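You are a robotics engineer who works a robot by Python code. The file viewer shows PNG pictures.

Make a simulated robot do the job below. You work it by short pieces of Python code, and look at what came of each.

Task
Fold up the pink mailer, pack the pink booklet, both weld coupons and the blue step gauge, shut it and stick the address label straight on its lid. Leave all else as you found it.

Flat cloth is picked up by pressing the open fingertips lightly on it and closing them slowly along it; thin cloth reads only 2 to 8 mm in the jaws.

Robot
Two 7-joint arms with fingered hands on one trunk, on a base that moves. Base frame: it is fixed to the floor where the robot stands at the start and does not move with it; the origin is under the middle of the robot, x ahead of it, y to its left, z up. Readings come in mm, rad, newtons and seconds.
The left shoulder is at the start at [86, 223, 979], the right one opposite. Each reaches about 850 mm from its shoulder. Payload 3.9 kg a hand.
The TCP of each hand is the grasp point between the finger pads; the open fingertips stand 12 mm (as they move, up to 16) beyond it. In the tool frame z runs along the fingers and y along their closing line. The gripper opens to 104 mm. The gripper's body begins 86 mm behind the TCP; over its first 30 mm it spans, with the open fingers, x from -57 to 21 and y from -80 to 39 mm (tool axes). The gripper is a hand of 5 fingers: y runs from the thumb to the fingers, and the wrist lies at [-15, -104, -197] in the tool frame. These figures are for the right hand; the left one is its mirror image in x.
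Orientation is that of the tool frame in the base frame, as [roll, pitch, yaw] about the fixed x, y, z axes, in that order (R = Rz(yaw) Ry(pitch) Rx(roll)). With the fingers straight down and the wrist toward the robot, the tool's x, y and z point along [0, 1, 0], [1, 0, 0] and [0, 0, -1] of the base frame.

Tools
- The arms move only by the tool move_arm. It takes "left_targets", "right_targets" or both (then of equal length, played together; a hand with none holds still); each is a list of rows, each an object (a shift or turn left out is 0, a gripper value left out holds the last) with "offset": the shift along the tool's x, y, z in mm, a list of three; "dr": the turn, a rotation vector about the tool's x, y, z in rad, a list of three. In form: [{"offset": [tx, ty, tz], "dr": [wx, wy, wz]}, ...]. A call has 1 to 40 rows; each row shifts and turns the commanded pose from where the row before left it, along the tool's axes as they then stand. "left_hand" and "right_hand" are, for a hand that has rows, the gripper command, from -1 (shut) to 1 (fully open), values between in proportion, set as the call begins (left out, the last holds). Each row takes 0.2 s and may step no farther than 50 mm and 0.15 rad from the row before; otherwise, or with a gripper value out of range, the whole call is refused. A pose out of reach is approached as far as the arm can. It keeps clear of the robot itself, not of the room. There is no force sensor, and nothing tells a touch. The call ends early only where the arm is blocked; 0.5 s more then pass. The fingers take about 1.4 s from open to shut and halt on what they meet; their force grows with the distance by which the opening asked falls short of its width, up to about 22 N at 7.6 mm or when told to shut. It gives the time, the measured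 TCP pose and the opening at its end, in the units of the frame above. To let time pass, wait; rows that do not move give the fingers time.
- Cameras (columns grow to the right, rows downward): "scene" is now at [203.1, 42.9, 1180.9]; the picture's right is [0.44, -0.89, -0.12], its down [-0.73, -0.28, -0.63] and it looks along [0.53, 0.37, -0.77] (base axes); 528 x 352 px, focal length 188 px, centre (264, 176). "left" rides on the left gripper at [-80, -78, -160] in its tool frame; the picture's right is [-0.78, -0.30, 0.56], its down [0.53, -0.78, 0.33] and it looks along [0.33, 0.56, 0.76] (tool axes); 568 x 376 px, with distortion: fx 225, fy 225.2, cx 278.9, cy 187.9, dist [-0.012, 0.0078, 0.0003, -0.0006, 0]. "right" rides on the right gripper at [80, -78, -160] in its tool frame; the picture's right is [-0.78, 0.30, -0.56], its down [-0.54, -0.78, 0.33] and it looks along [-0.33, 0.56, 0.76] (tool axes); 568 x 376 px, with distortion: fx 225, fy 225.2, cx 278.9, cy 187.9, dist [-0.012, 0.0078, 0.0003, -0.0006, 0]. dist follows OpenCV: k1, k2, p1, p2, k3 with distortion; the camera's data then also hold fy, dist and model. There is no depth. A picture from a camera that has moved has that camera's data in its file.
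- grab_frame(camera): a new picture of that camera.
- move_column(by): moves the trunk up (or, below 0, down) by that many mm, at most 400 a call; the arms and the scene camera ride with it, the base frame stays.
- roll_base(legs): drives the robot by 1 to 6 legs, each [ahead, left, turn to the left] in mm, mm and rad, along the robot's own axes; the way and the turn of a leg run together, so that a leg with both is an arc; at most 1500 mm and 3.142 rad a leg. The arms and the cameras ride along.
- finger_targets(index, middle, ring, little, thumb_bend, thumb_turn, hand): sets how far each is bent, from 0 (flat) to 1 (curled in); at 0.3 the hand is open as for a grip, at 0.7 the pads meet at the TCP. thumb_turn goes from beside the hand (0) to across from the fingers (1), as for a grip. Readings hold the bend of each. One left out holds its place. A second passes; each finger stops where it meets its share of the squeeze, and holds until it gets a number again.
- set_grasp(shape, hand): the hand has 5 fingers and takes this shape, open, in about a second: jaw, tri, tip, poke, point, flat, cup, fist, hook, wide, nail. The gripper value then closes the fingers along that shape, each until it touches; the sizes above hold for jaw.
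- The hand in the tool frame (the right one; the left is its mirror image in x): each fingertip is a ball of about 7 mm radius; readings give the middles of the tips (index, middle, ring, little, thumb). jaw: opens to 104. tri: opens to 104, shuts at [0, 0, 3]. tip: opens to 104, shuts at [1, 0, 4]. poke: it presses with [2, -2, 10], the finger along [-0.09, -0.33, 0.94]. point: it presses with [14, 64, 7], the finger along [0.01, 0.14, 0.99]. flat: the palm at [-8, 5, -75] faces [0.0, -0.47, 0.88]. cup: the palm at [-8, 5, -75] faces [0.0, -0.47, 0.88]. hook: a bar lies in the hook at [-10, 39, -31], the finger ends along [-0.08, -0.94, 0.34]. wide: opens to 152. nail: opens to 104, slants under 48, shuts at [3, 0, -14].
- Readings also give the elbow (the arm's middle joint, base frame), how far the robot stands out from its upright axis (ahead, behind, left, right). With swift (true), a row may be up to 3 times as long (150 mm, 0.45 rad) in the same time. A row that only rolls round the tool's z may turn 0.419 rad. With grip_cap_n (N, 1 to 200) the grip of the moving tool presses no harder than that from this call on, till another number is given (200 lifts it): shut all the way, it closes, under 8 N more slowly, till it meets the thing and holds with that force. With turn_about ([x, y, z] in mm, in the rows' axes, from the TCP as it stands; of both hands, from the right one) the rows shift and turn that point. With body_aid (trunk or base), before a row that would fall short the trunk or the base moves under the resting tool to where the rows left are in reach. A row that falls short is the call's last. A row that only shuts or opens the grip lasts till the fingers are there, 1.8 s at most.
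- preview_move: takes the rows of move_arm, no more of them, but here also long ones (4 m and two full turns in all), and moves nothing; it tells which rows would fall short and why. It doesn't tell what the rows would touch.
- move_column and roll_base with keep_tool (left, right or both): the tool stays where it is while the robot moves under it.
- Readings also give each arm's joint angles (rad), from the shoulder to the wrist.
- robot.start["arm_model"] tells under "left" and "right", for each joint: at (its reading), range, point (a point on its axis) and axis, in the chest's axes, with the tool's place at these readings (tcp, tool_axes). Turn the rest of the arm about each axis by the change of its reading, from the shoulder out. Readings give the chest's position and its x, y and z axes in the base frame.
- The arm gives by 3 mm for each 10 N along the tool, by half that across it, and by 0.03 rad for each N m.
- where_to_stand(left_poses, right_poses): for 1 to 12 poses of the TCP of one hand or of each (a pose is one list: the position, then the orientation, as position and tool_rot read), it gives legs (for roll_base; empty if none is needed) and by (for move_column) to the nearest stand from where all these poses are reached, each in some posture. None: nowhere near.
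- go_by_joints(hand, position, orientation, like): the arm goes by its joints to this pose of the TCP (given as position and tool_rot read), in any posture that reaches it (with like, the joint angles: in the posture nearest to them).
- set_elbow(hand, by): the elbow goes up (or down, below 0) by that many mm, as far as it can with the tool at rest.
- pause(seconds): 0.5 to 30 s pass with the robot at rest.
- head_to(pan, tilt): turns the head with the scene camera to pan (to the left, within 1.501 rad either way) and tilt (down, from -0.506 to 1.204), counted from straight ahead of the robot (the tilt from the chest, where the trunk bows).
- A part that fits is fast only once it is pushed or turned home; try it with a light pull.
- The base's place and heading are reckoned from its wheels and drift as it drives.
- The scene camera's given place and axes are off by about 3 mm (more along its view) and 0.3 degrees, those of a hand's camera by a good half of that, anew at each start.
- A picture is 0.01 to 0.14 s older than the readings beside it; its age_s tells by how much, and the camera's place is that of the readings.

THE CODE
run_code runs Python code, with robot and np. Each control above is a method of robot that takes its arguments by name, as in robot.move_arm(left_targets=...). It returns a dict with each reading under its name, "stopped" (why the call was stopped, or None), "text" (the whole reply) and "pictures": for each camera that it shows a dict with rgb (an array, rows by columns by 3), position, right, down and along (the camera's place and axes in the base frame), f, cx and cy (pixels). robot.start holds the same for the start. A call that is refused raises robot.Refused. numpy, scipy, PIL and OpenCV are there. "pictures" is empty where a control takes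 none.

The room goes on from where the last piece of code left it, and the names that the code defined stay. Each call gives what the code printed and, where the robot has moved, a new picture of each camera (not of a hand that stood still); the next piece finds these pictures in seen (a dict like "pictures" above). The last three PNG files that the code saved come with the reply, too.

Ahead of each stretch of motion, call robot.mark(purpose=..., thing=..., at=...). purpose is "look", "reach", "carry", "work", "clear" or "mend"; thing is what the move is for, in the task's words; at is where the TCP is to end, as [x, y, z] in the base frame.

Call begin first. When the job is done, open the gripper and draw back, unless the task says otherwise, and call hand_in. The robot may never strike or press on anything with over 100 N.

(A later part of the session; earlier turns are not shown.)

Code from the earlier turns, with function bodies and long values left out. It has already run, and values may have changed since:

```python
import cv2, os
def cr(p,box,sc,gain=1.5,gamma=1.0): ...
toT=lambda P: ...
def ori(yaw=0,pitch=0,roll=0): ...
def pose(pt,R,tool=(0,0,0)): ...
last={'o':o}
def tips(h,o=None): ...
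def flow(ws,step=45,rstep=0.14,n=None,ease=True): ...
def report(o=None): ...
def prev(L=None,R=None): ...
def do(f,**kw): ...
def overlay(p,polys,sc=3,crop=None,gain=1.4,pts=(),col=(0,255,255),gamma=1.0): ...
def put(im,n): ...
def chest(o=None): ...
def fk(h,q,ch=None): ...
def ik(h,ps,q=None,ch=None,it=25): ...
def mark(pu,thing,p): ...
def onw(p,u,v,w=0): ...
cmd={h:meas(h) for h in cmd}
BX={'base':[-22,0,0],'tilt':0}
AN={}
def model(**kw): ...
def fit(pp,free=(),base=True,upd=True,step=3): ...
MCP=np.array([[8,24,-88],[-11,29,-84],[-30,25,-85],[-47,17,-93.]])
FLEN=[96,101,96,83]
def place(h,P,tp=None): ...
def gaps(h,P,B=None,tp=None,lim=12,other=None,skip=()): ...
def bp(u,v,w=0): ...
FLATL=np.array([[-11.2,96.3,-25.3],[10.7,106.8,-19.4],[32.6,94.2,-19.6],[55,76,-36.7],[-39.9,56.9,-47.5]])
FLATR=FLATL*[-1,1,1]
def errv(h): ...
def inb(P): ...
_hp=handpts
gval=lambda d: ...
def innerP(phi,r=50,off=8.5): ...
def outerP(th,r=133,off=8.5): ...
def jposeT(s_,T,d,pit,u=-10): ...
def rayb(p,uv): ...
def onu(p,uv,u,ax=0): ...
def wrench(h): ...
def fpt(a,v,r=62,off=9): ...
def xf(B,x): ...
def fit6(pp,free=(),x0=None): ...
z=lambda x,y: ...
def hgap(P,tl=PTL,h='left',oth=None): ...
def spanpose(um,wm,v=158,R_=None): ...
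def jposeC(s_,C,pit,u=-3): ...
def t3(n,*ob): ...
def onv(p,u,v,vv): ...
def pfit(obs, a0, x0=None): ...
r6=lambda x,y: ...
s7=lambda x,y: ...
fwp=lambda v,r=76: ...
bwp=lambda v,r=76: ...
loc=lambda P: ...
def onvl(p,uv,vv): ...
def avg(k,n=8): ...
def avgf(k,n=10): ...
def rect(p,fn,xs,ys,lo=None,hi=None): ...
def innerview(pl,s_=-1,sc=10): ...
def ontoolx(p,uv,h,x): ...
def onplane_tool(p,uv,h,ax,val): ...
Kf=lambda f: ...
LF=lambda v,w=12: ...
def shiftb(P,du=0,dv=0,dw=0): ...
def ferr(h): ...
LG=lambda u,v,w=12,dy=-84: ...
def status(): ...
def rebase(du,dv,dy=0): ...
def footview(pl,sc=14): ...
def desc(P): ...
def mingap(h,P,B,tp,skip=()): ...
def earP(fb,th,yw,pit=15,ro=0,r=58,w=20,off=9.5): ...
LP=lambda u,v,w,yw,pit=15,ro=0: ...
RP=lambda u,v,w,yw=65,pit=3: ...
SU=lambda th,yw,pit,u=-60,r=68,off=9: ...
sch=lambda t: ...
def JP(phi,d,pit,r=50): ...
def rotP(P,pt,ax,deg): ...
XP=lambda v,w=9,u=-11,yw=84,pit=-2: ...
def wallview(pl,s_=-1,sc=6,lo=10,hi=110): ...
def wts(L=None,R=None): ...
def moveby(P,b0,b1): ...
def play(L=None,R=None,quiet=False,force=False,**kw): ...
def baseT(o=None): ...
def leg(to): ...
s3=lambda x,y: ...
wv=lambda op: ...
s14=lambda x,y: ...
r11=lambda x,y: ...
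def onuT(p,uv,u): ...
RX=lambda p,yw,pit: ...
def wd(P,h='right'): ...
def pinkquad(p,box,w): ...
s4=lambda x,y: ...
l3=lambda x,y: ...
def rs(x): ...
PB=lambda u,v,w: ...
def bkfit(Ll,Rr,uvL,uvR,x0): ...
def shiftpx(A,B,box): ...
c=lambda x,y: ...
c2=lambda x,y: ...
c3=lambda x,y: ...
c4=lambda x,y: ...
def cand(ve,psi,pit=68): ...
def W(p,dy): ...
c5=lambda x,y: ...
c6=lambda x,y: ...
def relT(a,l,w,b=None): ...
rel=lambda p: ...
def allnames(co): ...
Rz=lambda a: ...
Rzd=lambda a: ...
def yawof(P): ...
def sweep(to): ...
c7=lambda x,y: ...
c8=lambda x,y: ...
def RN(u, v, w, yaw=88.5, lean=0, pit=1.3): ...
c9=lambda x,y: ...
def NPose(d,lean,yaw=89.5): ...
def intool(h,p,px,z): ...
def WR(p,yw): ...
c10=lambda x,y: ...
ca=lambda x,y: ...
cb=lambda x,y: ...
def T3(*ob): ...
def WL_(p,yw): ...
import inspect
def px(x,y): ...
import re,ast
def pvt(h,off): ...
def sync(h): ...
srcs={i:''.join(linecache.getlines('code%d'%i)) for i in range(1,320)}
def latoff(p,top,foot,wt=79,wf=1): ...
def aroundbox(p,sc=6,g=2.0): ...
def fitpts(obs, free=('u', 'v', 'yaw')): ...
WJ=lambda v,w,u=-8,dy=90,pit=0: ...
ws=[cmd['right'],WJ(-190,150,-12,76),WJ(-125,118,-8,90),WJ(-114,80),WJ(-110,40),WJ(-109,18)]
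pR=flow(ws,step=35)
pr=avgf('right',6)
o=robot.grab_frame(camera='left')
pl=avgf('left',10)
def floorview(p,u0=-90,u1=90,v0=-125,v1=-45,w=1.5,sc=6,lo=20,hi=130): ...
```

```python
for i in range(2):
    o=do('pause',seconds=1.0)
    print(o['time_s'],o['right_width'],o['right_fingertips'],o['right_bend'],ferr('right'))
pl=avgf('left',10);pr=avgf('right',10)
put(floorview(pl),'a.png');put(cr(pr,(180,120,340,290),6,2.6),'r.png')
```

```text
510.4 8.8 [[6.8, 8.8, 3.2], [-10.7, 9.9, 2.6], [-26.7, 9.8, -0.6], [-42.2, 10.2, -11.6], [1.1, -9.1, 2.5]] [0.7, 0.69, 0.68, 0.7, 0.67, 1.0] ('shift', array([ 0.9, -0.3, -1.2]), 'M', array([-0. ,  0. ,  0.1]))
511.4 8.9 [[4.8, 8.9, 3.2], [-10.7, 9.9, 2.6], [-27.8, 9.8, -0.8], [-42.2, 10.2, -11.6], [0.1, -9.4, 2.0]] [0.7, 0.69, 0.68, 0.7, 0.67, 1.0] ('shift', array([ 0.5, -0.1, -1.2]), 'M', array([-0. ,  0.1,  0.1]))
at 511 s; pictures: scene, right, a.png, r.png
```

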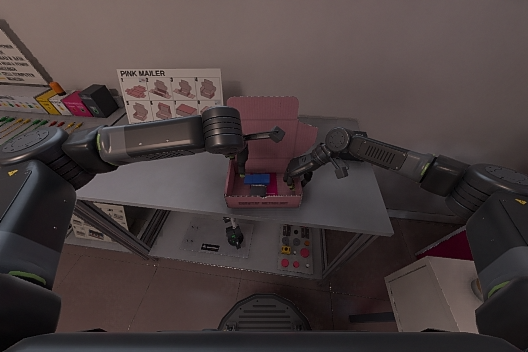

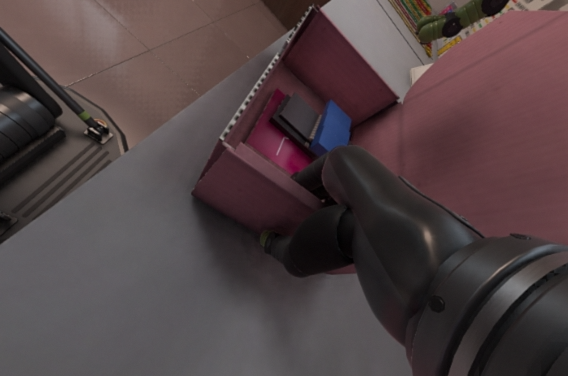

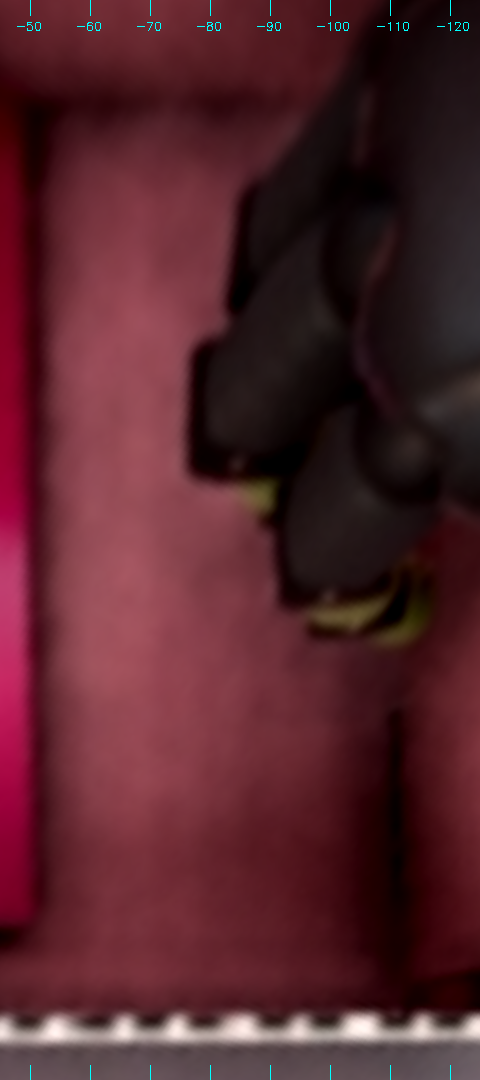

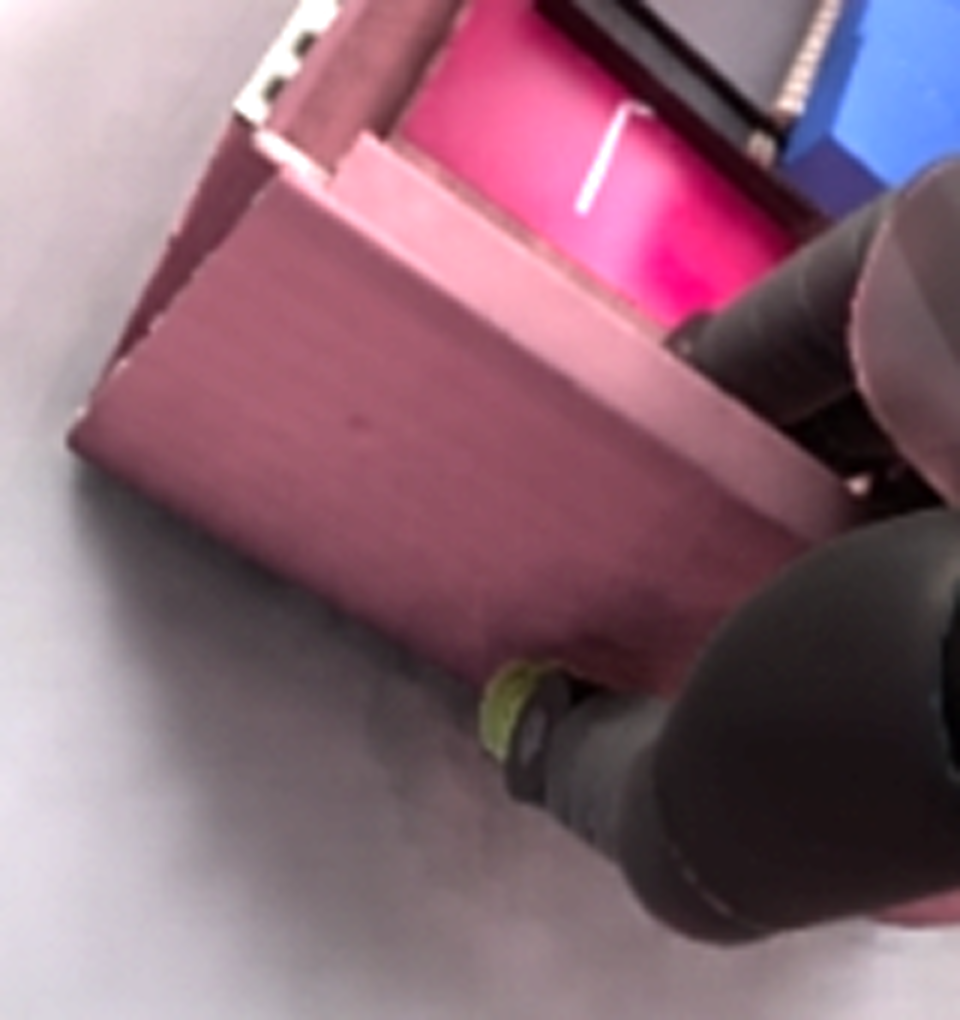

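```python
mark('mend','tabs of the right inner panel',WJ(-117,11))
play(R=[WJ(-117,14),WJ(-117,11)]+[WJ(-117,10)]*3,quiet=True)
o=last['o'];print(o['time_s'],o['right_width'],o['right_fingertips'],ferr('right'),inb(tips('right')).round(1))
pl2=avgf('left',10);pr2=avgf('right',10)
put(np.hstack([floorview(pl),floorview(pl2)]),'a.png');put(np.hstack([cr(pr,(180,120,300,240),6,2.6),cr(pr2,(180,120,300,240),6,2.6)]),'r.png')
put(np.hstack([cr(pl,(468,150,568,250),7,2.6),cr(pl2,(468,150,568,250),7,2.6)]),'l.png')
```

```text
512.4 9.1 [[4.8, 8.9, 3.2], [-10.7, 9.9, 2.6], [-27.8, 9.8, -0.8], [-42.2, 10.2, -11.6], [0.1, -9.4, 2.0]] ('shift', array([-0.3, -1.4,  5.3]), 'M', array([ 0.1, -0.2,  0.2])) [[ -13.2 -109.5   12.1]
 [   2.3 -108.4   12.8]
 [  19.4 -108.4   16.3]
 [  33.7 -107.9   27.2]
 [  -8.3 -127.8   13.3]]
at 512 s; pictures: scene, a.png, r.png, l.png
```

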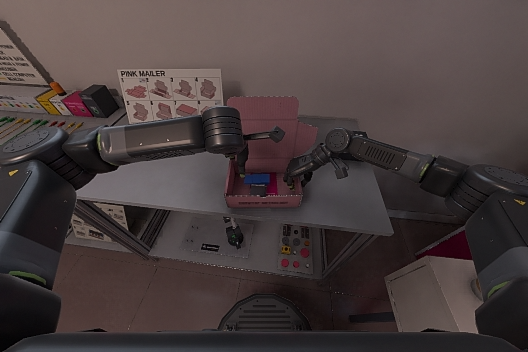

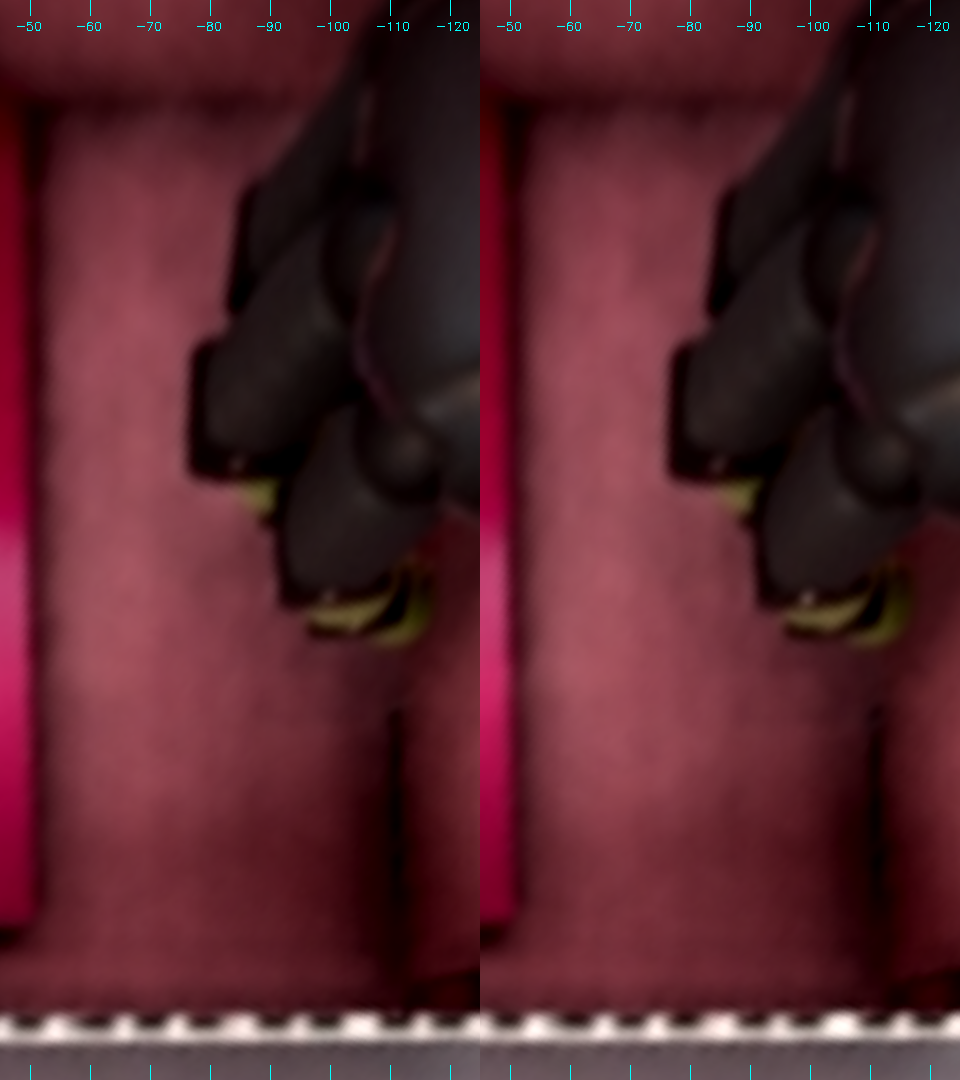

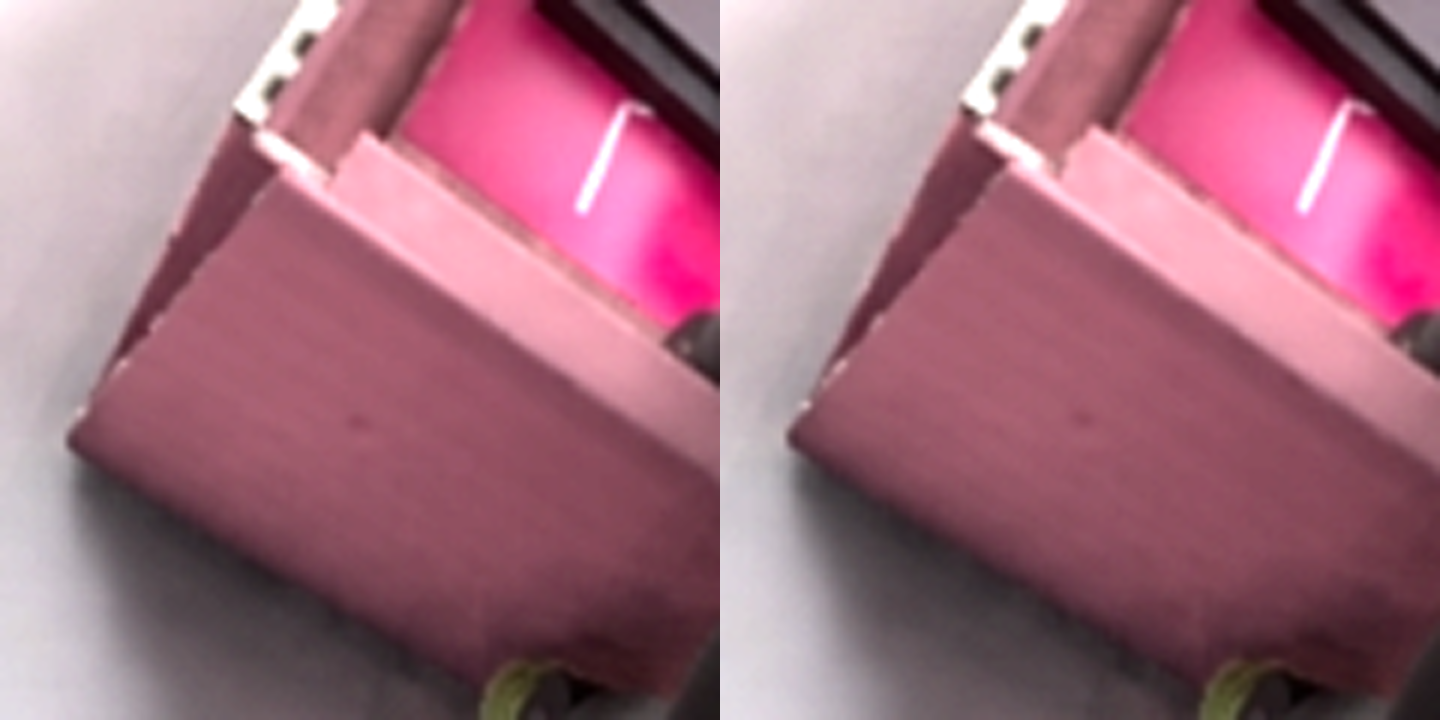

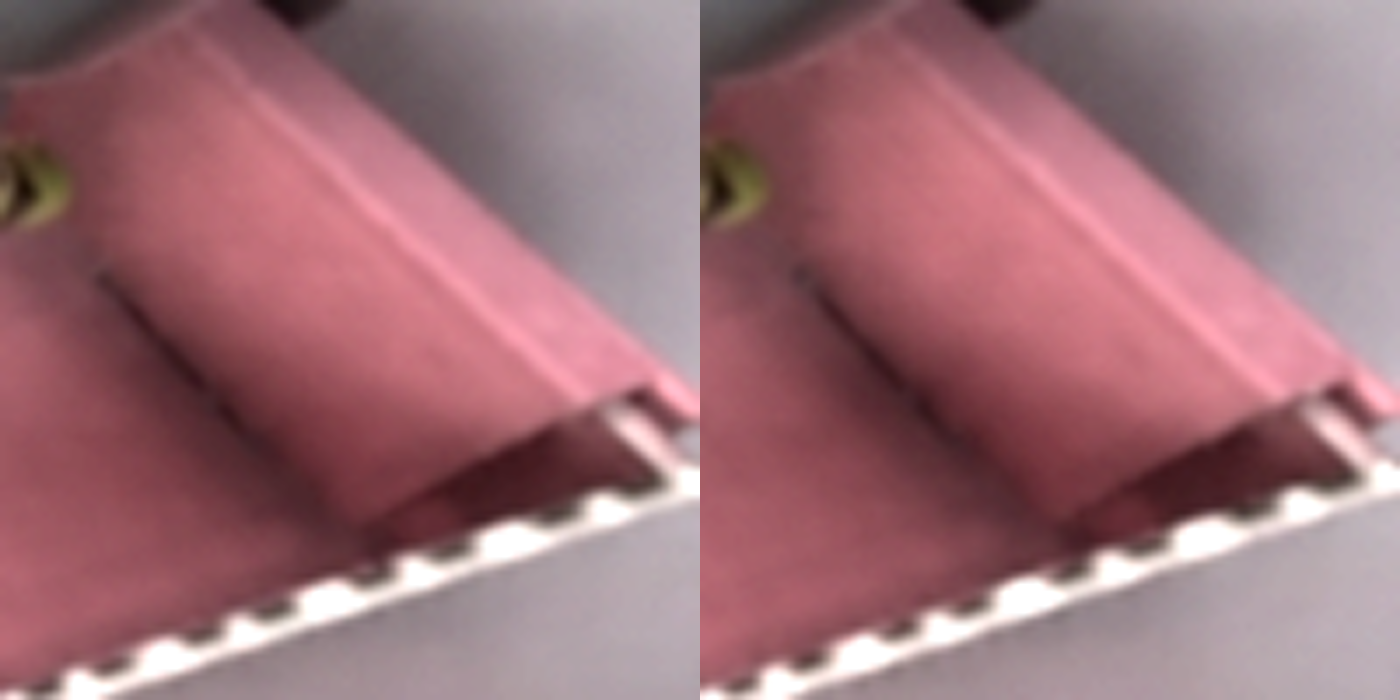

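```python
mark('clear','right side wall',WJ(-114,30))
play(R=[WJ(-117,13),WJ(-117,15),WJ(-116,18),WJ(-114,30)],right_hand=gval(56),quiet=True)
o=last['o'];print(o['time_s'],o['right_width'],inb(tips('right')).round(1))
pl3=avgf('left',10)
put(np.hstack([floorview(pl2),floorview(pl3)]),'a.png')
put(np.hstack([cr(pl2,(468,150,568,250),7,2.6),cr(pl3,(468,150,568,250),7,2.6)]),'l.png')
```

```text
513.7 36.7 [[ -13.2  -87.1   27.4]
 [   3.1  -87.    27.6]
 [  20.9  -86.1   31. ]
 [  34.9  -83.9   42.9]
 [  -7.5 -140.8   27.7]]
at 514 s; pictures: scene, right, a.png, l.png
```

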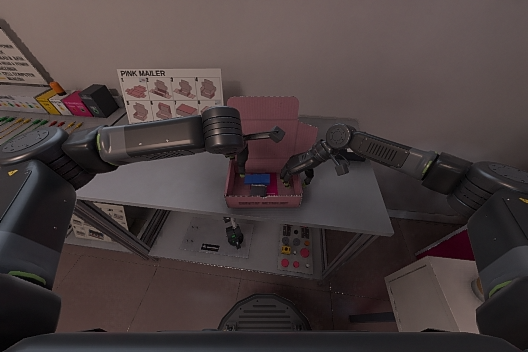

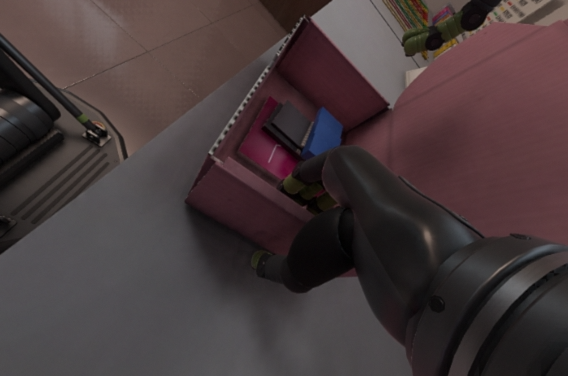

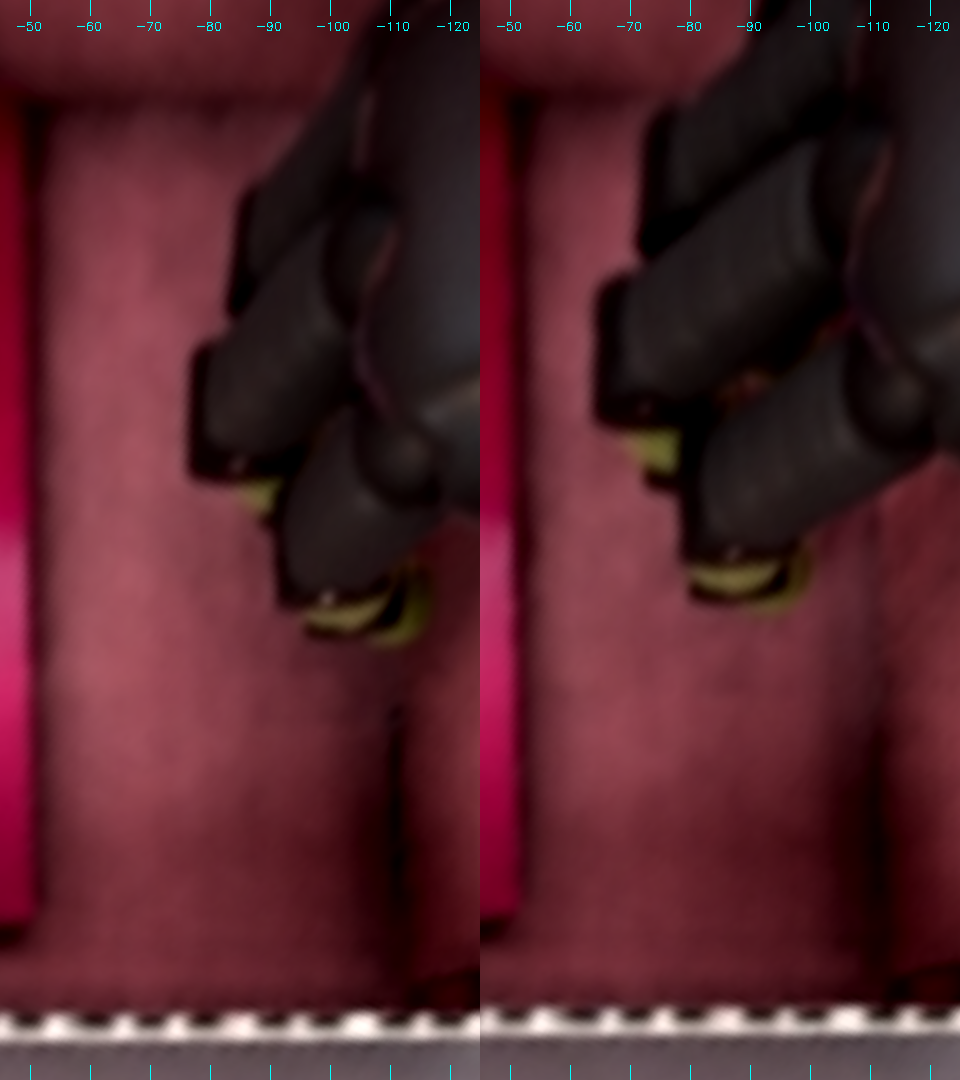

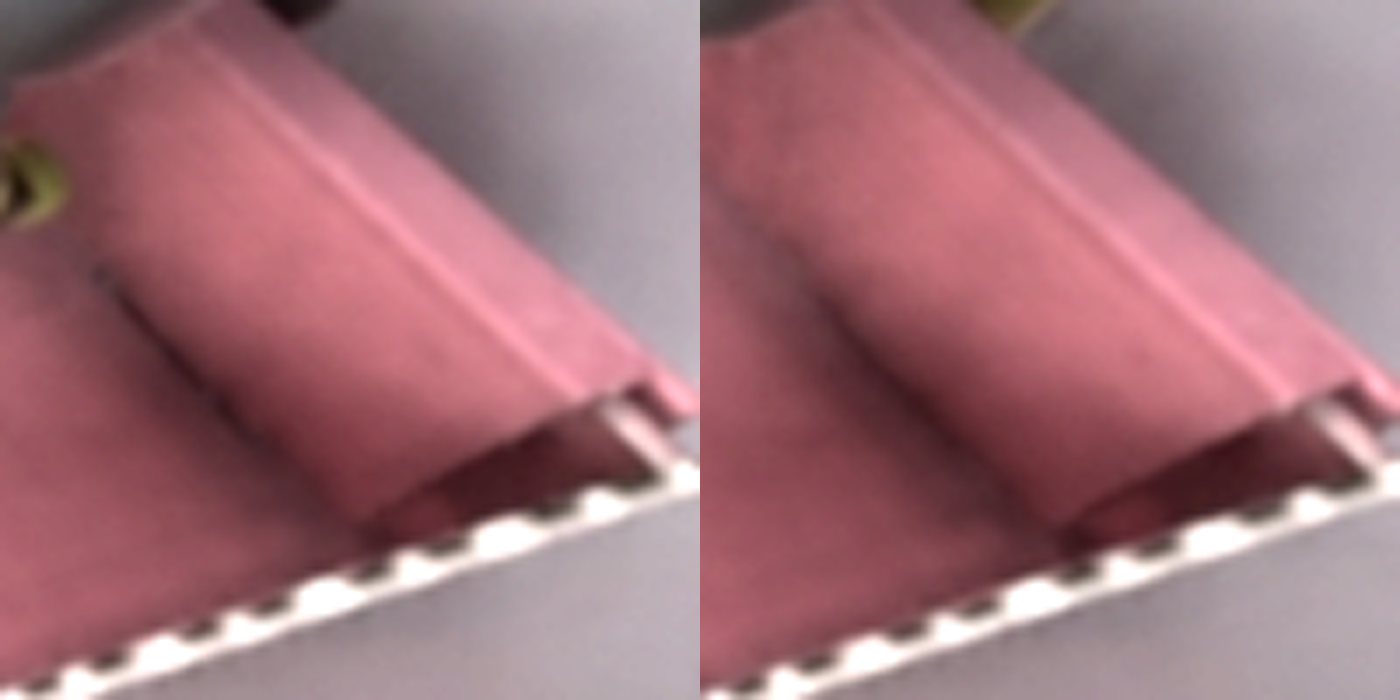

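```python
print(toT([0,0,0]),baseT())
tgt=WJ(-122,135,-16,78)
mark('clear','right side wall',tgt)
play(R=flow([cmd['right'],WJ(-115,85),tgt],step=40),quiet=True)
pl4=avgf('left',10);put(np.hstack([floorview(pl3),floorview(pl4)]),'a.png')
p=avgf('scene',6);pr=avgf('right',6);PICS0={'scene':p,'right':pr,'left':pl4};BX0=list(BX['base'])
put(cr(pl4,(350,60,568,270),4,2.2),'l.png')
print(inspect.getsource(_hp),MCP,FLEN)
```

```text
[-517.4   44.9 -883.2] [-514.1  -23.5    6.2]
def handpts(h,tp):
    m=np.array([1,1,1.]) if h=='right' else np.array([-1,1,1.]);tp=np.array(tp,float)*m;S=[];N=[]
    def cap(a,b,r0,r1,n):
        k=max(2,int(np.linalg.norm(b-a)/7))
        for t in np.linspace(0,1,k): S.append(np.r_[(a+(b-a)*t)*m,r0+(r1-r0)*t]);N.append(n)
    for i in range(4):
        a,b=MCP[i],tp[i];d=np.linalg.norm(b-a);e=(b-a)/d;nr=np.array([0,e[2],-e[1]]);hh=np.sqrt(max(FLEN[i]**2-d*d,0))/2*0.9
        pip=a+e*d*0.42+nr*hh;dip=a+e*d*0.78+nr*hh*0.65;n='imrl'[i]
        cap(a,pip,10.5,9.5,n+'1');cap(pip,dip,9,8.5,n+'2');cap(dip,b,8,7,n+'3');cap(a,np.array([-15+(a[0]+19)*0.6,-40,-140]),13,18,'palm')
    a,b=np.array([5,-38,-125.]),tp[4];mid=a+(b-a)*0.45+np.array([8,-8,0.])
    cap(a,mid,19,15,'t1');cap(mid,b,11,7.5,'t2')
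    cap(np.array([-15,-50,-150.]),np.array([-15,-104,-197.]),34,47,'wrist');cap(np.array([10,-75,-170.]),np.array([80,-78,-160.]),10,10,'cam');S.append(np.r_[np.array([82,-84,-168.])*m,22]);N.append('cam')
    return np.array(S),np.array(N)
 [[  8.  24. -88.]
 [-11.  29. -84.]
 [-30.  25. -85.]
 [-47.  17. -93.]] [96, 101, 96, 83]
at 515 s; pictures: scene, right, a.png, l.png
```

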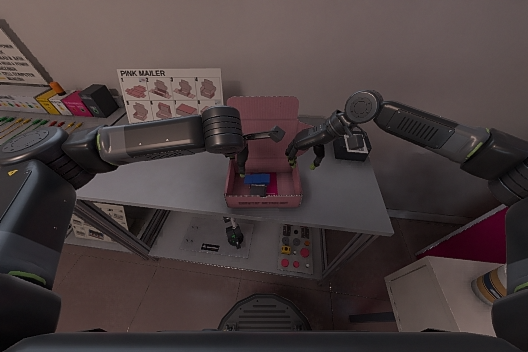

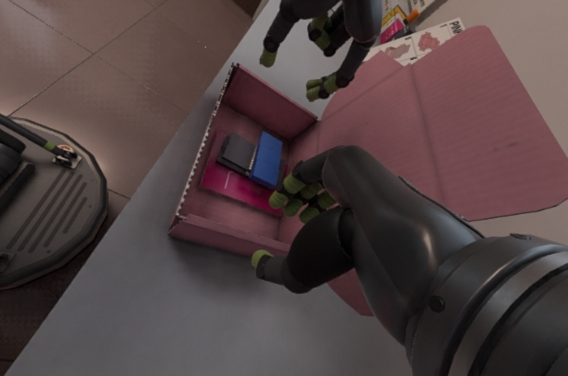

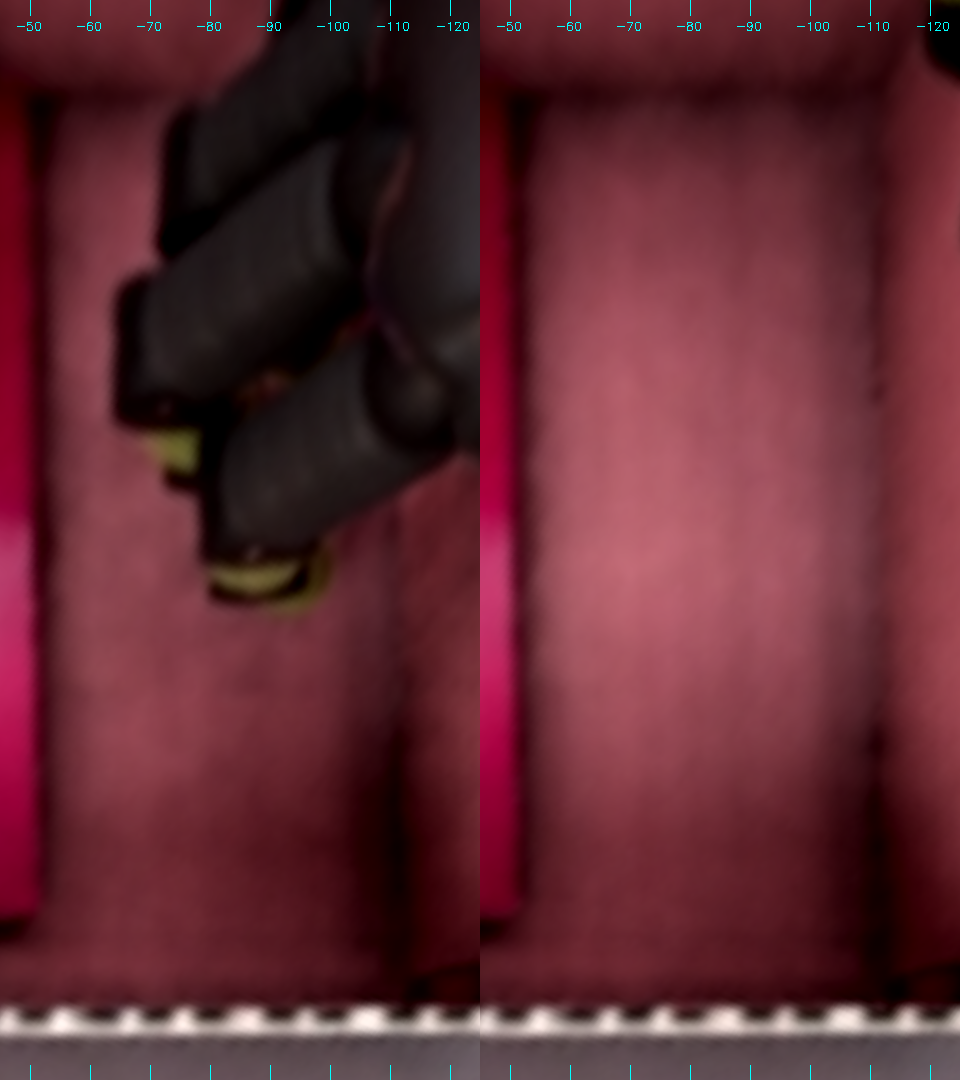

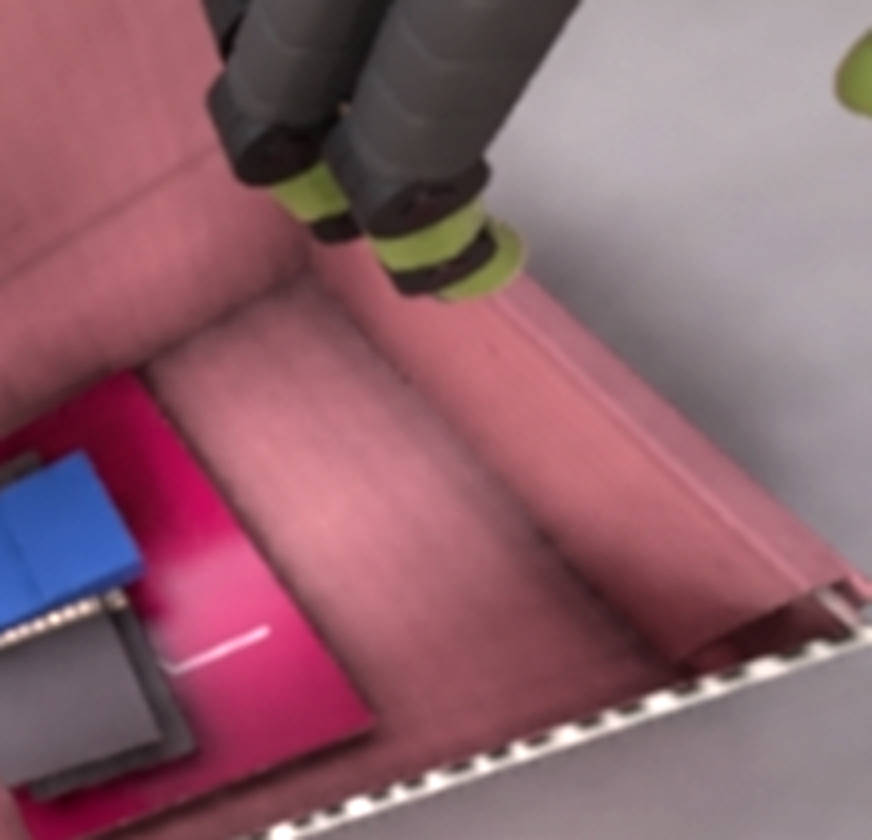

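```python
do('pause',seconds=20)
pl5=avgf('left',10);put(np.hstack([floorview(pl4),floorview(pl5)]),'a.png')
d=np.abs(cv2.GaussianBlur(pl5['f32'],(0,0),0.8)-cv2.GaussianBlur(pl4['f32'],(0,0),0.8)).mean(2)
put(np.clip(cv2.resize(d[60:270,350:568],None,fx=3,fy=3)*25,0,255).astype(np.uint8),'d.png')
```

```text
at 535 s; pictures: scene, a.png, d.png
```

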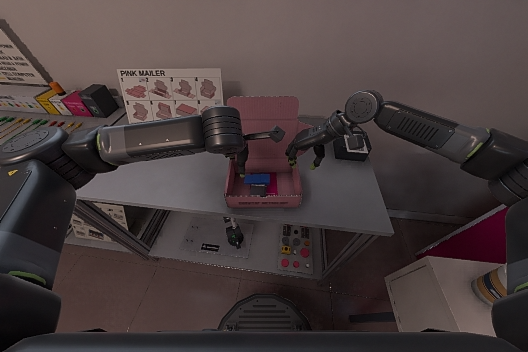

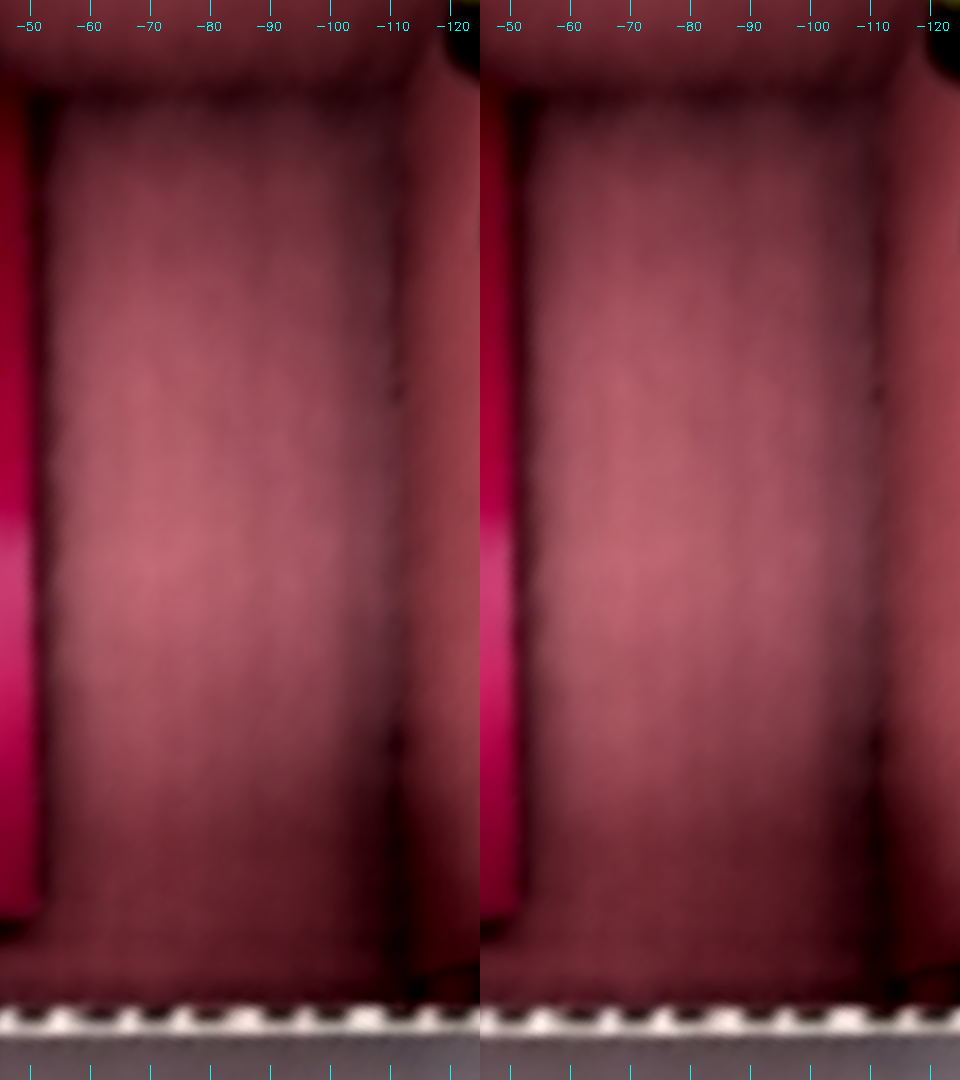

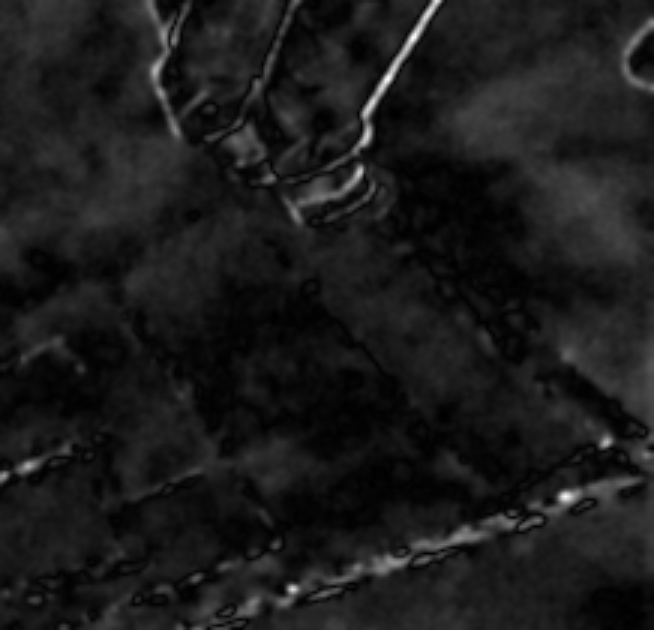

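```python
for i,s in srcs.items():
    m=re.findall(r"[^\n]{0,90}roll_base[^\n]{0,80}",s)
    if m: print(i,m, re.findall(r"to=\([^\n]{0,30}",s))
c,C=chest();print('chest',inb(c).round(0),C.round(2));print('shoulder',inb(fk('right',last['o']['right_joint angles'])[2][1]).round(0),last['o']['trunk travel left (down, up)'],last['o']['stands out'])
```

```text
11 ['o=robot.roll_base(legs=[[55,-33,0.371]])'] []
15 ["o=do('roll_base',legs=[[-85,0,0]]);print(o['robot x, y, heading'],o['stopped'])"] []
16 ["o=do('roll_base',legs=[[-85,0,0]]);print(o['robot x, y, heading'],o['stopped'])"] []
46 ["    o=do('roll_base',legs=[[40,0,0]]);print(b0,o['robot x, y, heading'])"] []
186 ["b0=last['o']['robot x, y, heading'];do('roll_base',legs=[leg((-428,400,-25))]);carry(b0,last['o']['robot x, y, heading'])"] []
212 ["b0=last['o']['robot x, y, heading'];do('roll_base',legs=[leg((-440,520,-50))]);carry(b0,last['o']['robot x, y, heading'])"] []
275 ["b0=last['o']['robot x, y, heading'];do('roll_base',legs=[leg((-422,-35,35))]);carry(b0,last['o']['robot x, y, heading'])"] []
307 ["o=do('roll_base',legs=[leg(to)],keep_tool='both')"] ['to=(-520,-25,6)']
chest [-514.   -2.  346.] [[ 1.  -0.1  0. ]
 [ 0.1  1.   0. ]
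 [-0.   0.   1. ]]
shoulder [-475. -227.  346.] [-345.0, 47.0] [539.0, 338.0, 434.0, 515.0]
at 535 s; pictures: none, as the robot has not moved
```

```python
fit(PICS0,['lid','tuck'],upd=False)
BX['base']=[-31.9,30.6,6.3];AN['iR']=180;by=BX['base'][2]
MR=FLATR[1];ML=FLATL[1]
FM=lambda u,v,w,dy=12,pit=22:pose(bp(u,v,w),ori(by+dy,pit),MR)
FL=lambda u,v,w,dy=-25,pit=18:pose(bp(u,v,w),ori(by+dy,pit),FLATL[0])
FRt=lambda u,v,w,dy=25,pit=18:pose(bp(u,v,w),ori(by+dy,pit),FLATR[0])
B=model()
print(inb(cmd['right'][0]+cmd['right'][1]@MR).round(0),gaps('right',cmd['right'],B,FLATR,30),hgap(cmd['right'],FLATR,'right'))
appR=[cmd['right'],FM(18,-18,235,52,12),FM(50,-8,312,25,22),FM(105,0,326,12,22),FM(131,0,312)]
tpL=np.array(last['o']['left_fingertips'])
appL=[cmd['left'],FL(62,150,190,-8,8),FL(75,205,190,-20,16),FL(96,204,188)]
pR=flow(appR,step=42);pL=flow(appL,n=len(pR))
for a,b in zip(pR,pL): print(inb(a[0]+a[1]@MR).round(0),mingap('right',a,B,FLATR),wd(a),'|',inb(b[0]).round(0),mingap('left',b,B,tpL),wd(b,'left'),hgap(a,FLATR,'right',place('left',b,tpL))[:3])
arc=[FM(130,0,300),FM(116,0,297.5),FM(100,0,295),FM(80,0,285,12,26),FM(60,0,273,12,31),FM(46,0,245,12,32),FM(43,0,227,12,32),FM(42,0,216,12,32)]
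for (q,e,_) in ik('right',pR+arc)[-10:]: print(q.round(2),round(e,1))
for (q,e,_) in ik('left',pL)[-1:]: print(q.round(2),round(e,1))
o=prev(pL,pR+arc)
print(mingap('left',pL[-1],B,FLATL))
```

```text
base [-30.4  30.5   6.9] tilt 0 {'f': 86.0, 'fl': 0.0, 'b': 86.6, 'lid': -0.1, 'ebR': 90.0, 'efR': 90.0, 'oR': 90.0, 'iR': 167.0, 'ebL': 88.0, 'efL': 88.0, 'oL': 90.0, 'iL': 180.0, 'tuck': -6.3}
[ 18. -21. 154.] ['lid-l3 27'] (60, 'm3', 'i3', [18.0, -21.0, 154.0])
[ 15. -20. 166.] (33, 'lid-l3') 434 | [-32.  73. 151.] (61, 'lid-m1') 361 (70, 'm3', 'i2')
[ 12. -19. 185.] (42, 'lid-l3') 404 | [-33.  94. 151.] (63, 'lid-m1') 347 (89, 'm3', 'i2')
[ 11. -18. 205.] (49, 'lid-l3') 378 | [-33. 114. 151.] (62, 'iL-t2') 336 (107, 'm3', 'i1')
[ 14. -18. 224.] (53, 'tuck-l3') 356 | [-31. 134. 151.] (63, 'oL-t2') 329 (110, 't2', 'cam')
[ 21. -18. 243.] (54, 'tuck-l3') 339 | [-30. 154. 152.] (63, 'wL-m1') 323 (119, 't2', 'cam')
[ 29. -16. 263.] (52, 'tuck-r3') 326 | [-27. 173. 152.] (63, 'wL-m1') 320 (131, 't2', 'cam')
[ 37. -14. 283.] (48, 'tuck-r3') 316 | [-24. 194. 150.] (63, 'wL-m2') 320 (150, 't2', 'cam')
[ 44. -11. 301.] (44, 'tuck-r3') 311 | [-18. 215. 147.] (66, 'wL-m2') 326 (171, 't2', 'cam')
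[ 53.  -7. 314.] (39, 'tuck-m3') 314 | [-10. 233. 143.] (70, 'wL-m2') 337 (187, 'cam', 'cam')
[ 82.   1. 323.] (21, 'tuck-r3') 347 | [ -2. 245. 139.] (70, 'wL-i2') 349 (176, 'cam', 'cam')
[115.   1. 323.] (16, 'tuck-r3') 379 | [ 14. 249. 136.] (62, 'wL-i2') 369 (174, 'cam', 'cam')
[131.   0. 312.] (13, 'tuck-l3') 392 | [ 25. 250. 134.] (55, 'wL-i2') 382 (175, 'cam', 'cam')
[ 1.6  0.5 -1.4  2.   0.7 -1.4  1.3] 0.0
[ 1.6  0.5 -1.4  1.9  0.7 -1.4  1.3] 0.0
[ 1.6  0.5 -1.4  1.9  0.6 -1.4  1.3] 0.0
[ 1.6  0.5 -1.4  2.   0.6 -1.4  1.3] 0.0
[ 1.6  0.5 -1.4  2.   0.6 -1.5  1.4] 0.0
[ 1.5  0.5 -1.5  2.1  0.5 -1.5  1.5] 0.0
[ 1.5  0.5 -1.6  2.2  0.3 -1.5  1.5] 0.0
[ 1.4  0.5 -1.6  2.2  0.1 -1.6  1.6] 0.0
[ 1.3  0.5 -1.6  2.2  0.1 -1.6  1.5] 0.0
[ 1.2  0.5 -1.6  2.2  0.  -1.6  1.5] 0.0
[ 1.3  1.2 -1.4  2.   1.  -0.6  0.6] 0.0
every row is in reach
left fingertips at the last pose, as now bent (base frame): [[398.0, 386.0, 1023.0], [398.0, 403.0, 1023.0], [342.0, 418.0, 1068.0], [338.0, 430.0, 1074.0], [336.0, 392.0, 1004.0]]
right fingertips at the last pose, as now bent (base frame): [[443.0, 158.0, 1037.0], [453.0, 145.0, 1037.0], [463.0, 131.0, 1041.0], [468.0, 117.0, 1052.0], [409.0, 123.0, 1010.0]]
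(21, 'wL-i3')
at 535 s; pictures: scene
```

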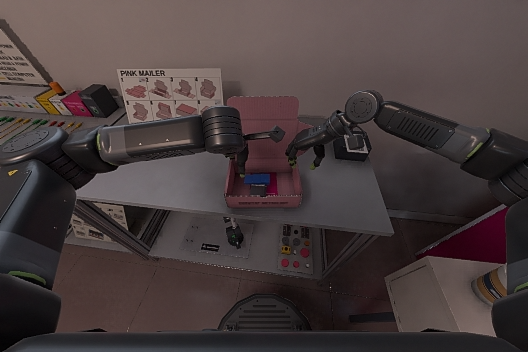

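```python
mark('reach','tuck flap of the pink mailer',pR[-1])
do('set_grasp',shape='flat',hand='right')
play(L=pL,R=pR,quiet=True)
do('set_grasp',shape='flat',hand='left')
report()
print(last['o']['right_fingertips'],last['o']['left_fingertips']);print(inb(tips('right')).round(1));print(inb(tips('left')).round(1))
def look3(n=5): return {k:avgf(k,n) for k in('scene','left','right')}
pp=look3();fit(pp,['lid','tuck'],upd=False)
B=model()
put(overlay(pp['left'],B,2,None,1.7),'l.png');put(overlay(pp['right'],B,2,None,1.7),'r.png')
```

```text
left tcp [-33.3 279.6 134.3] err [ 1.3 -1.7  0.2] rot err 0.002 w 95.9 elbow [-437.1  508.6  320.6] q [1.401, 1.223, -1.529, 1.981, 0.981, -0.597, 0.597]
right tcp [  6.6  28.5 253.8] err [-1.2  2.2 -0.2] rot err 0.004 w 96.2 elbow [-167.2 -341.3  363.3] q [1.646, 0.468, -1.461, 1.939, 0.688, -1.374, 1.318]
t 540.6 stopped None []
[[11.4, 96.0, -25.1], [-10.7, 105.7, -20.2], [-33.1, 97.7, -23.5], [-55.5, 75.8, -36.6], [40.7, 55.9, -47.1]] [[-12.0, 94.8, -23.2], [10.3, 101.1, -13.3], [33.0, 89.4, -15.9], [55.9, 66.0, -26.8], [-45.7, 52.7, -46.5]]
[[113.6  21.7 312.8]
 [128.8   2.4 312. ]
 [125.1 -21.4 312.1]
 [105.1 -48.5 316.2]
 [ 63.1  40.8 318.2]]
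[[ 96.  201.8 185.9]
 [113.6 218.2 178.4]
 [112.4 243.8 177.3]
 [ 98.8 275.4 180.3]
 [ 38.9 191.2 194.9]]
base [-31.6  31.5   6.3] tilt 0 {'f': 86.0, 'fl': 0.0, 'b': 86.6, 'lid': -0.9, 'ebR': 90.0, 'efR': 90.0, 'oR': 90.0, 'iR': 180.0, 'ebL': 88.0, 'efL': 88.0, 'oL': 90.0, 'iL': 180.0, 'tuck': 3.2}
at 541 s; pictures: scene, right, left, l.png, r.png
```

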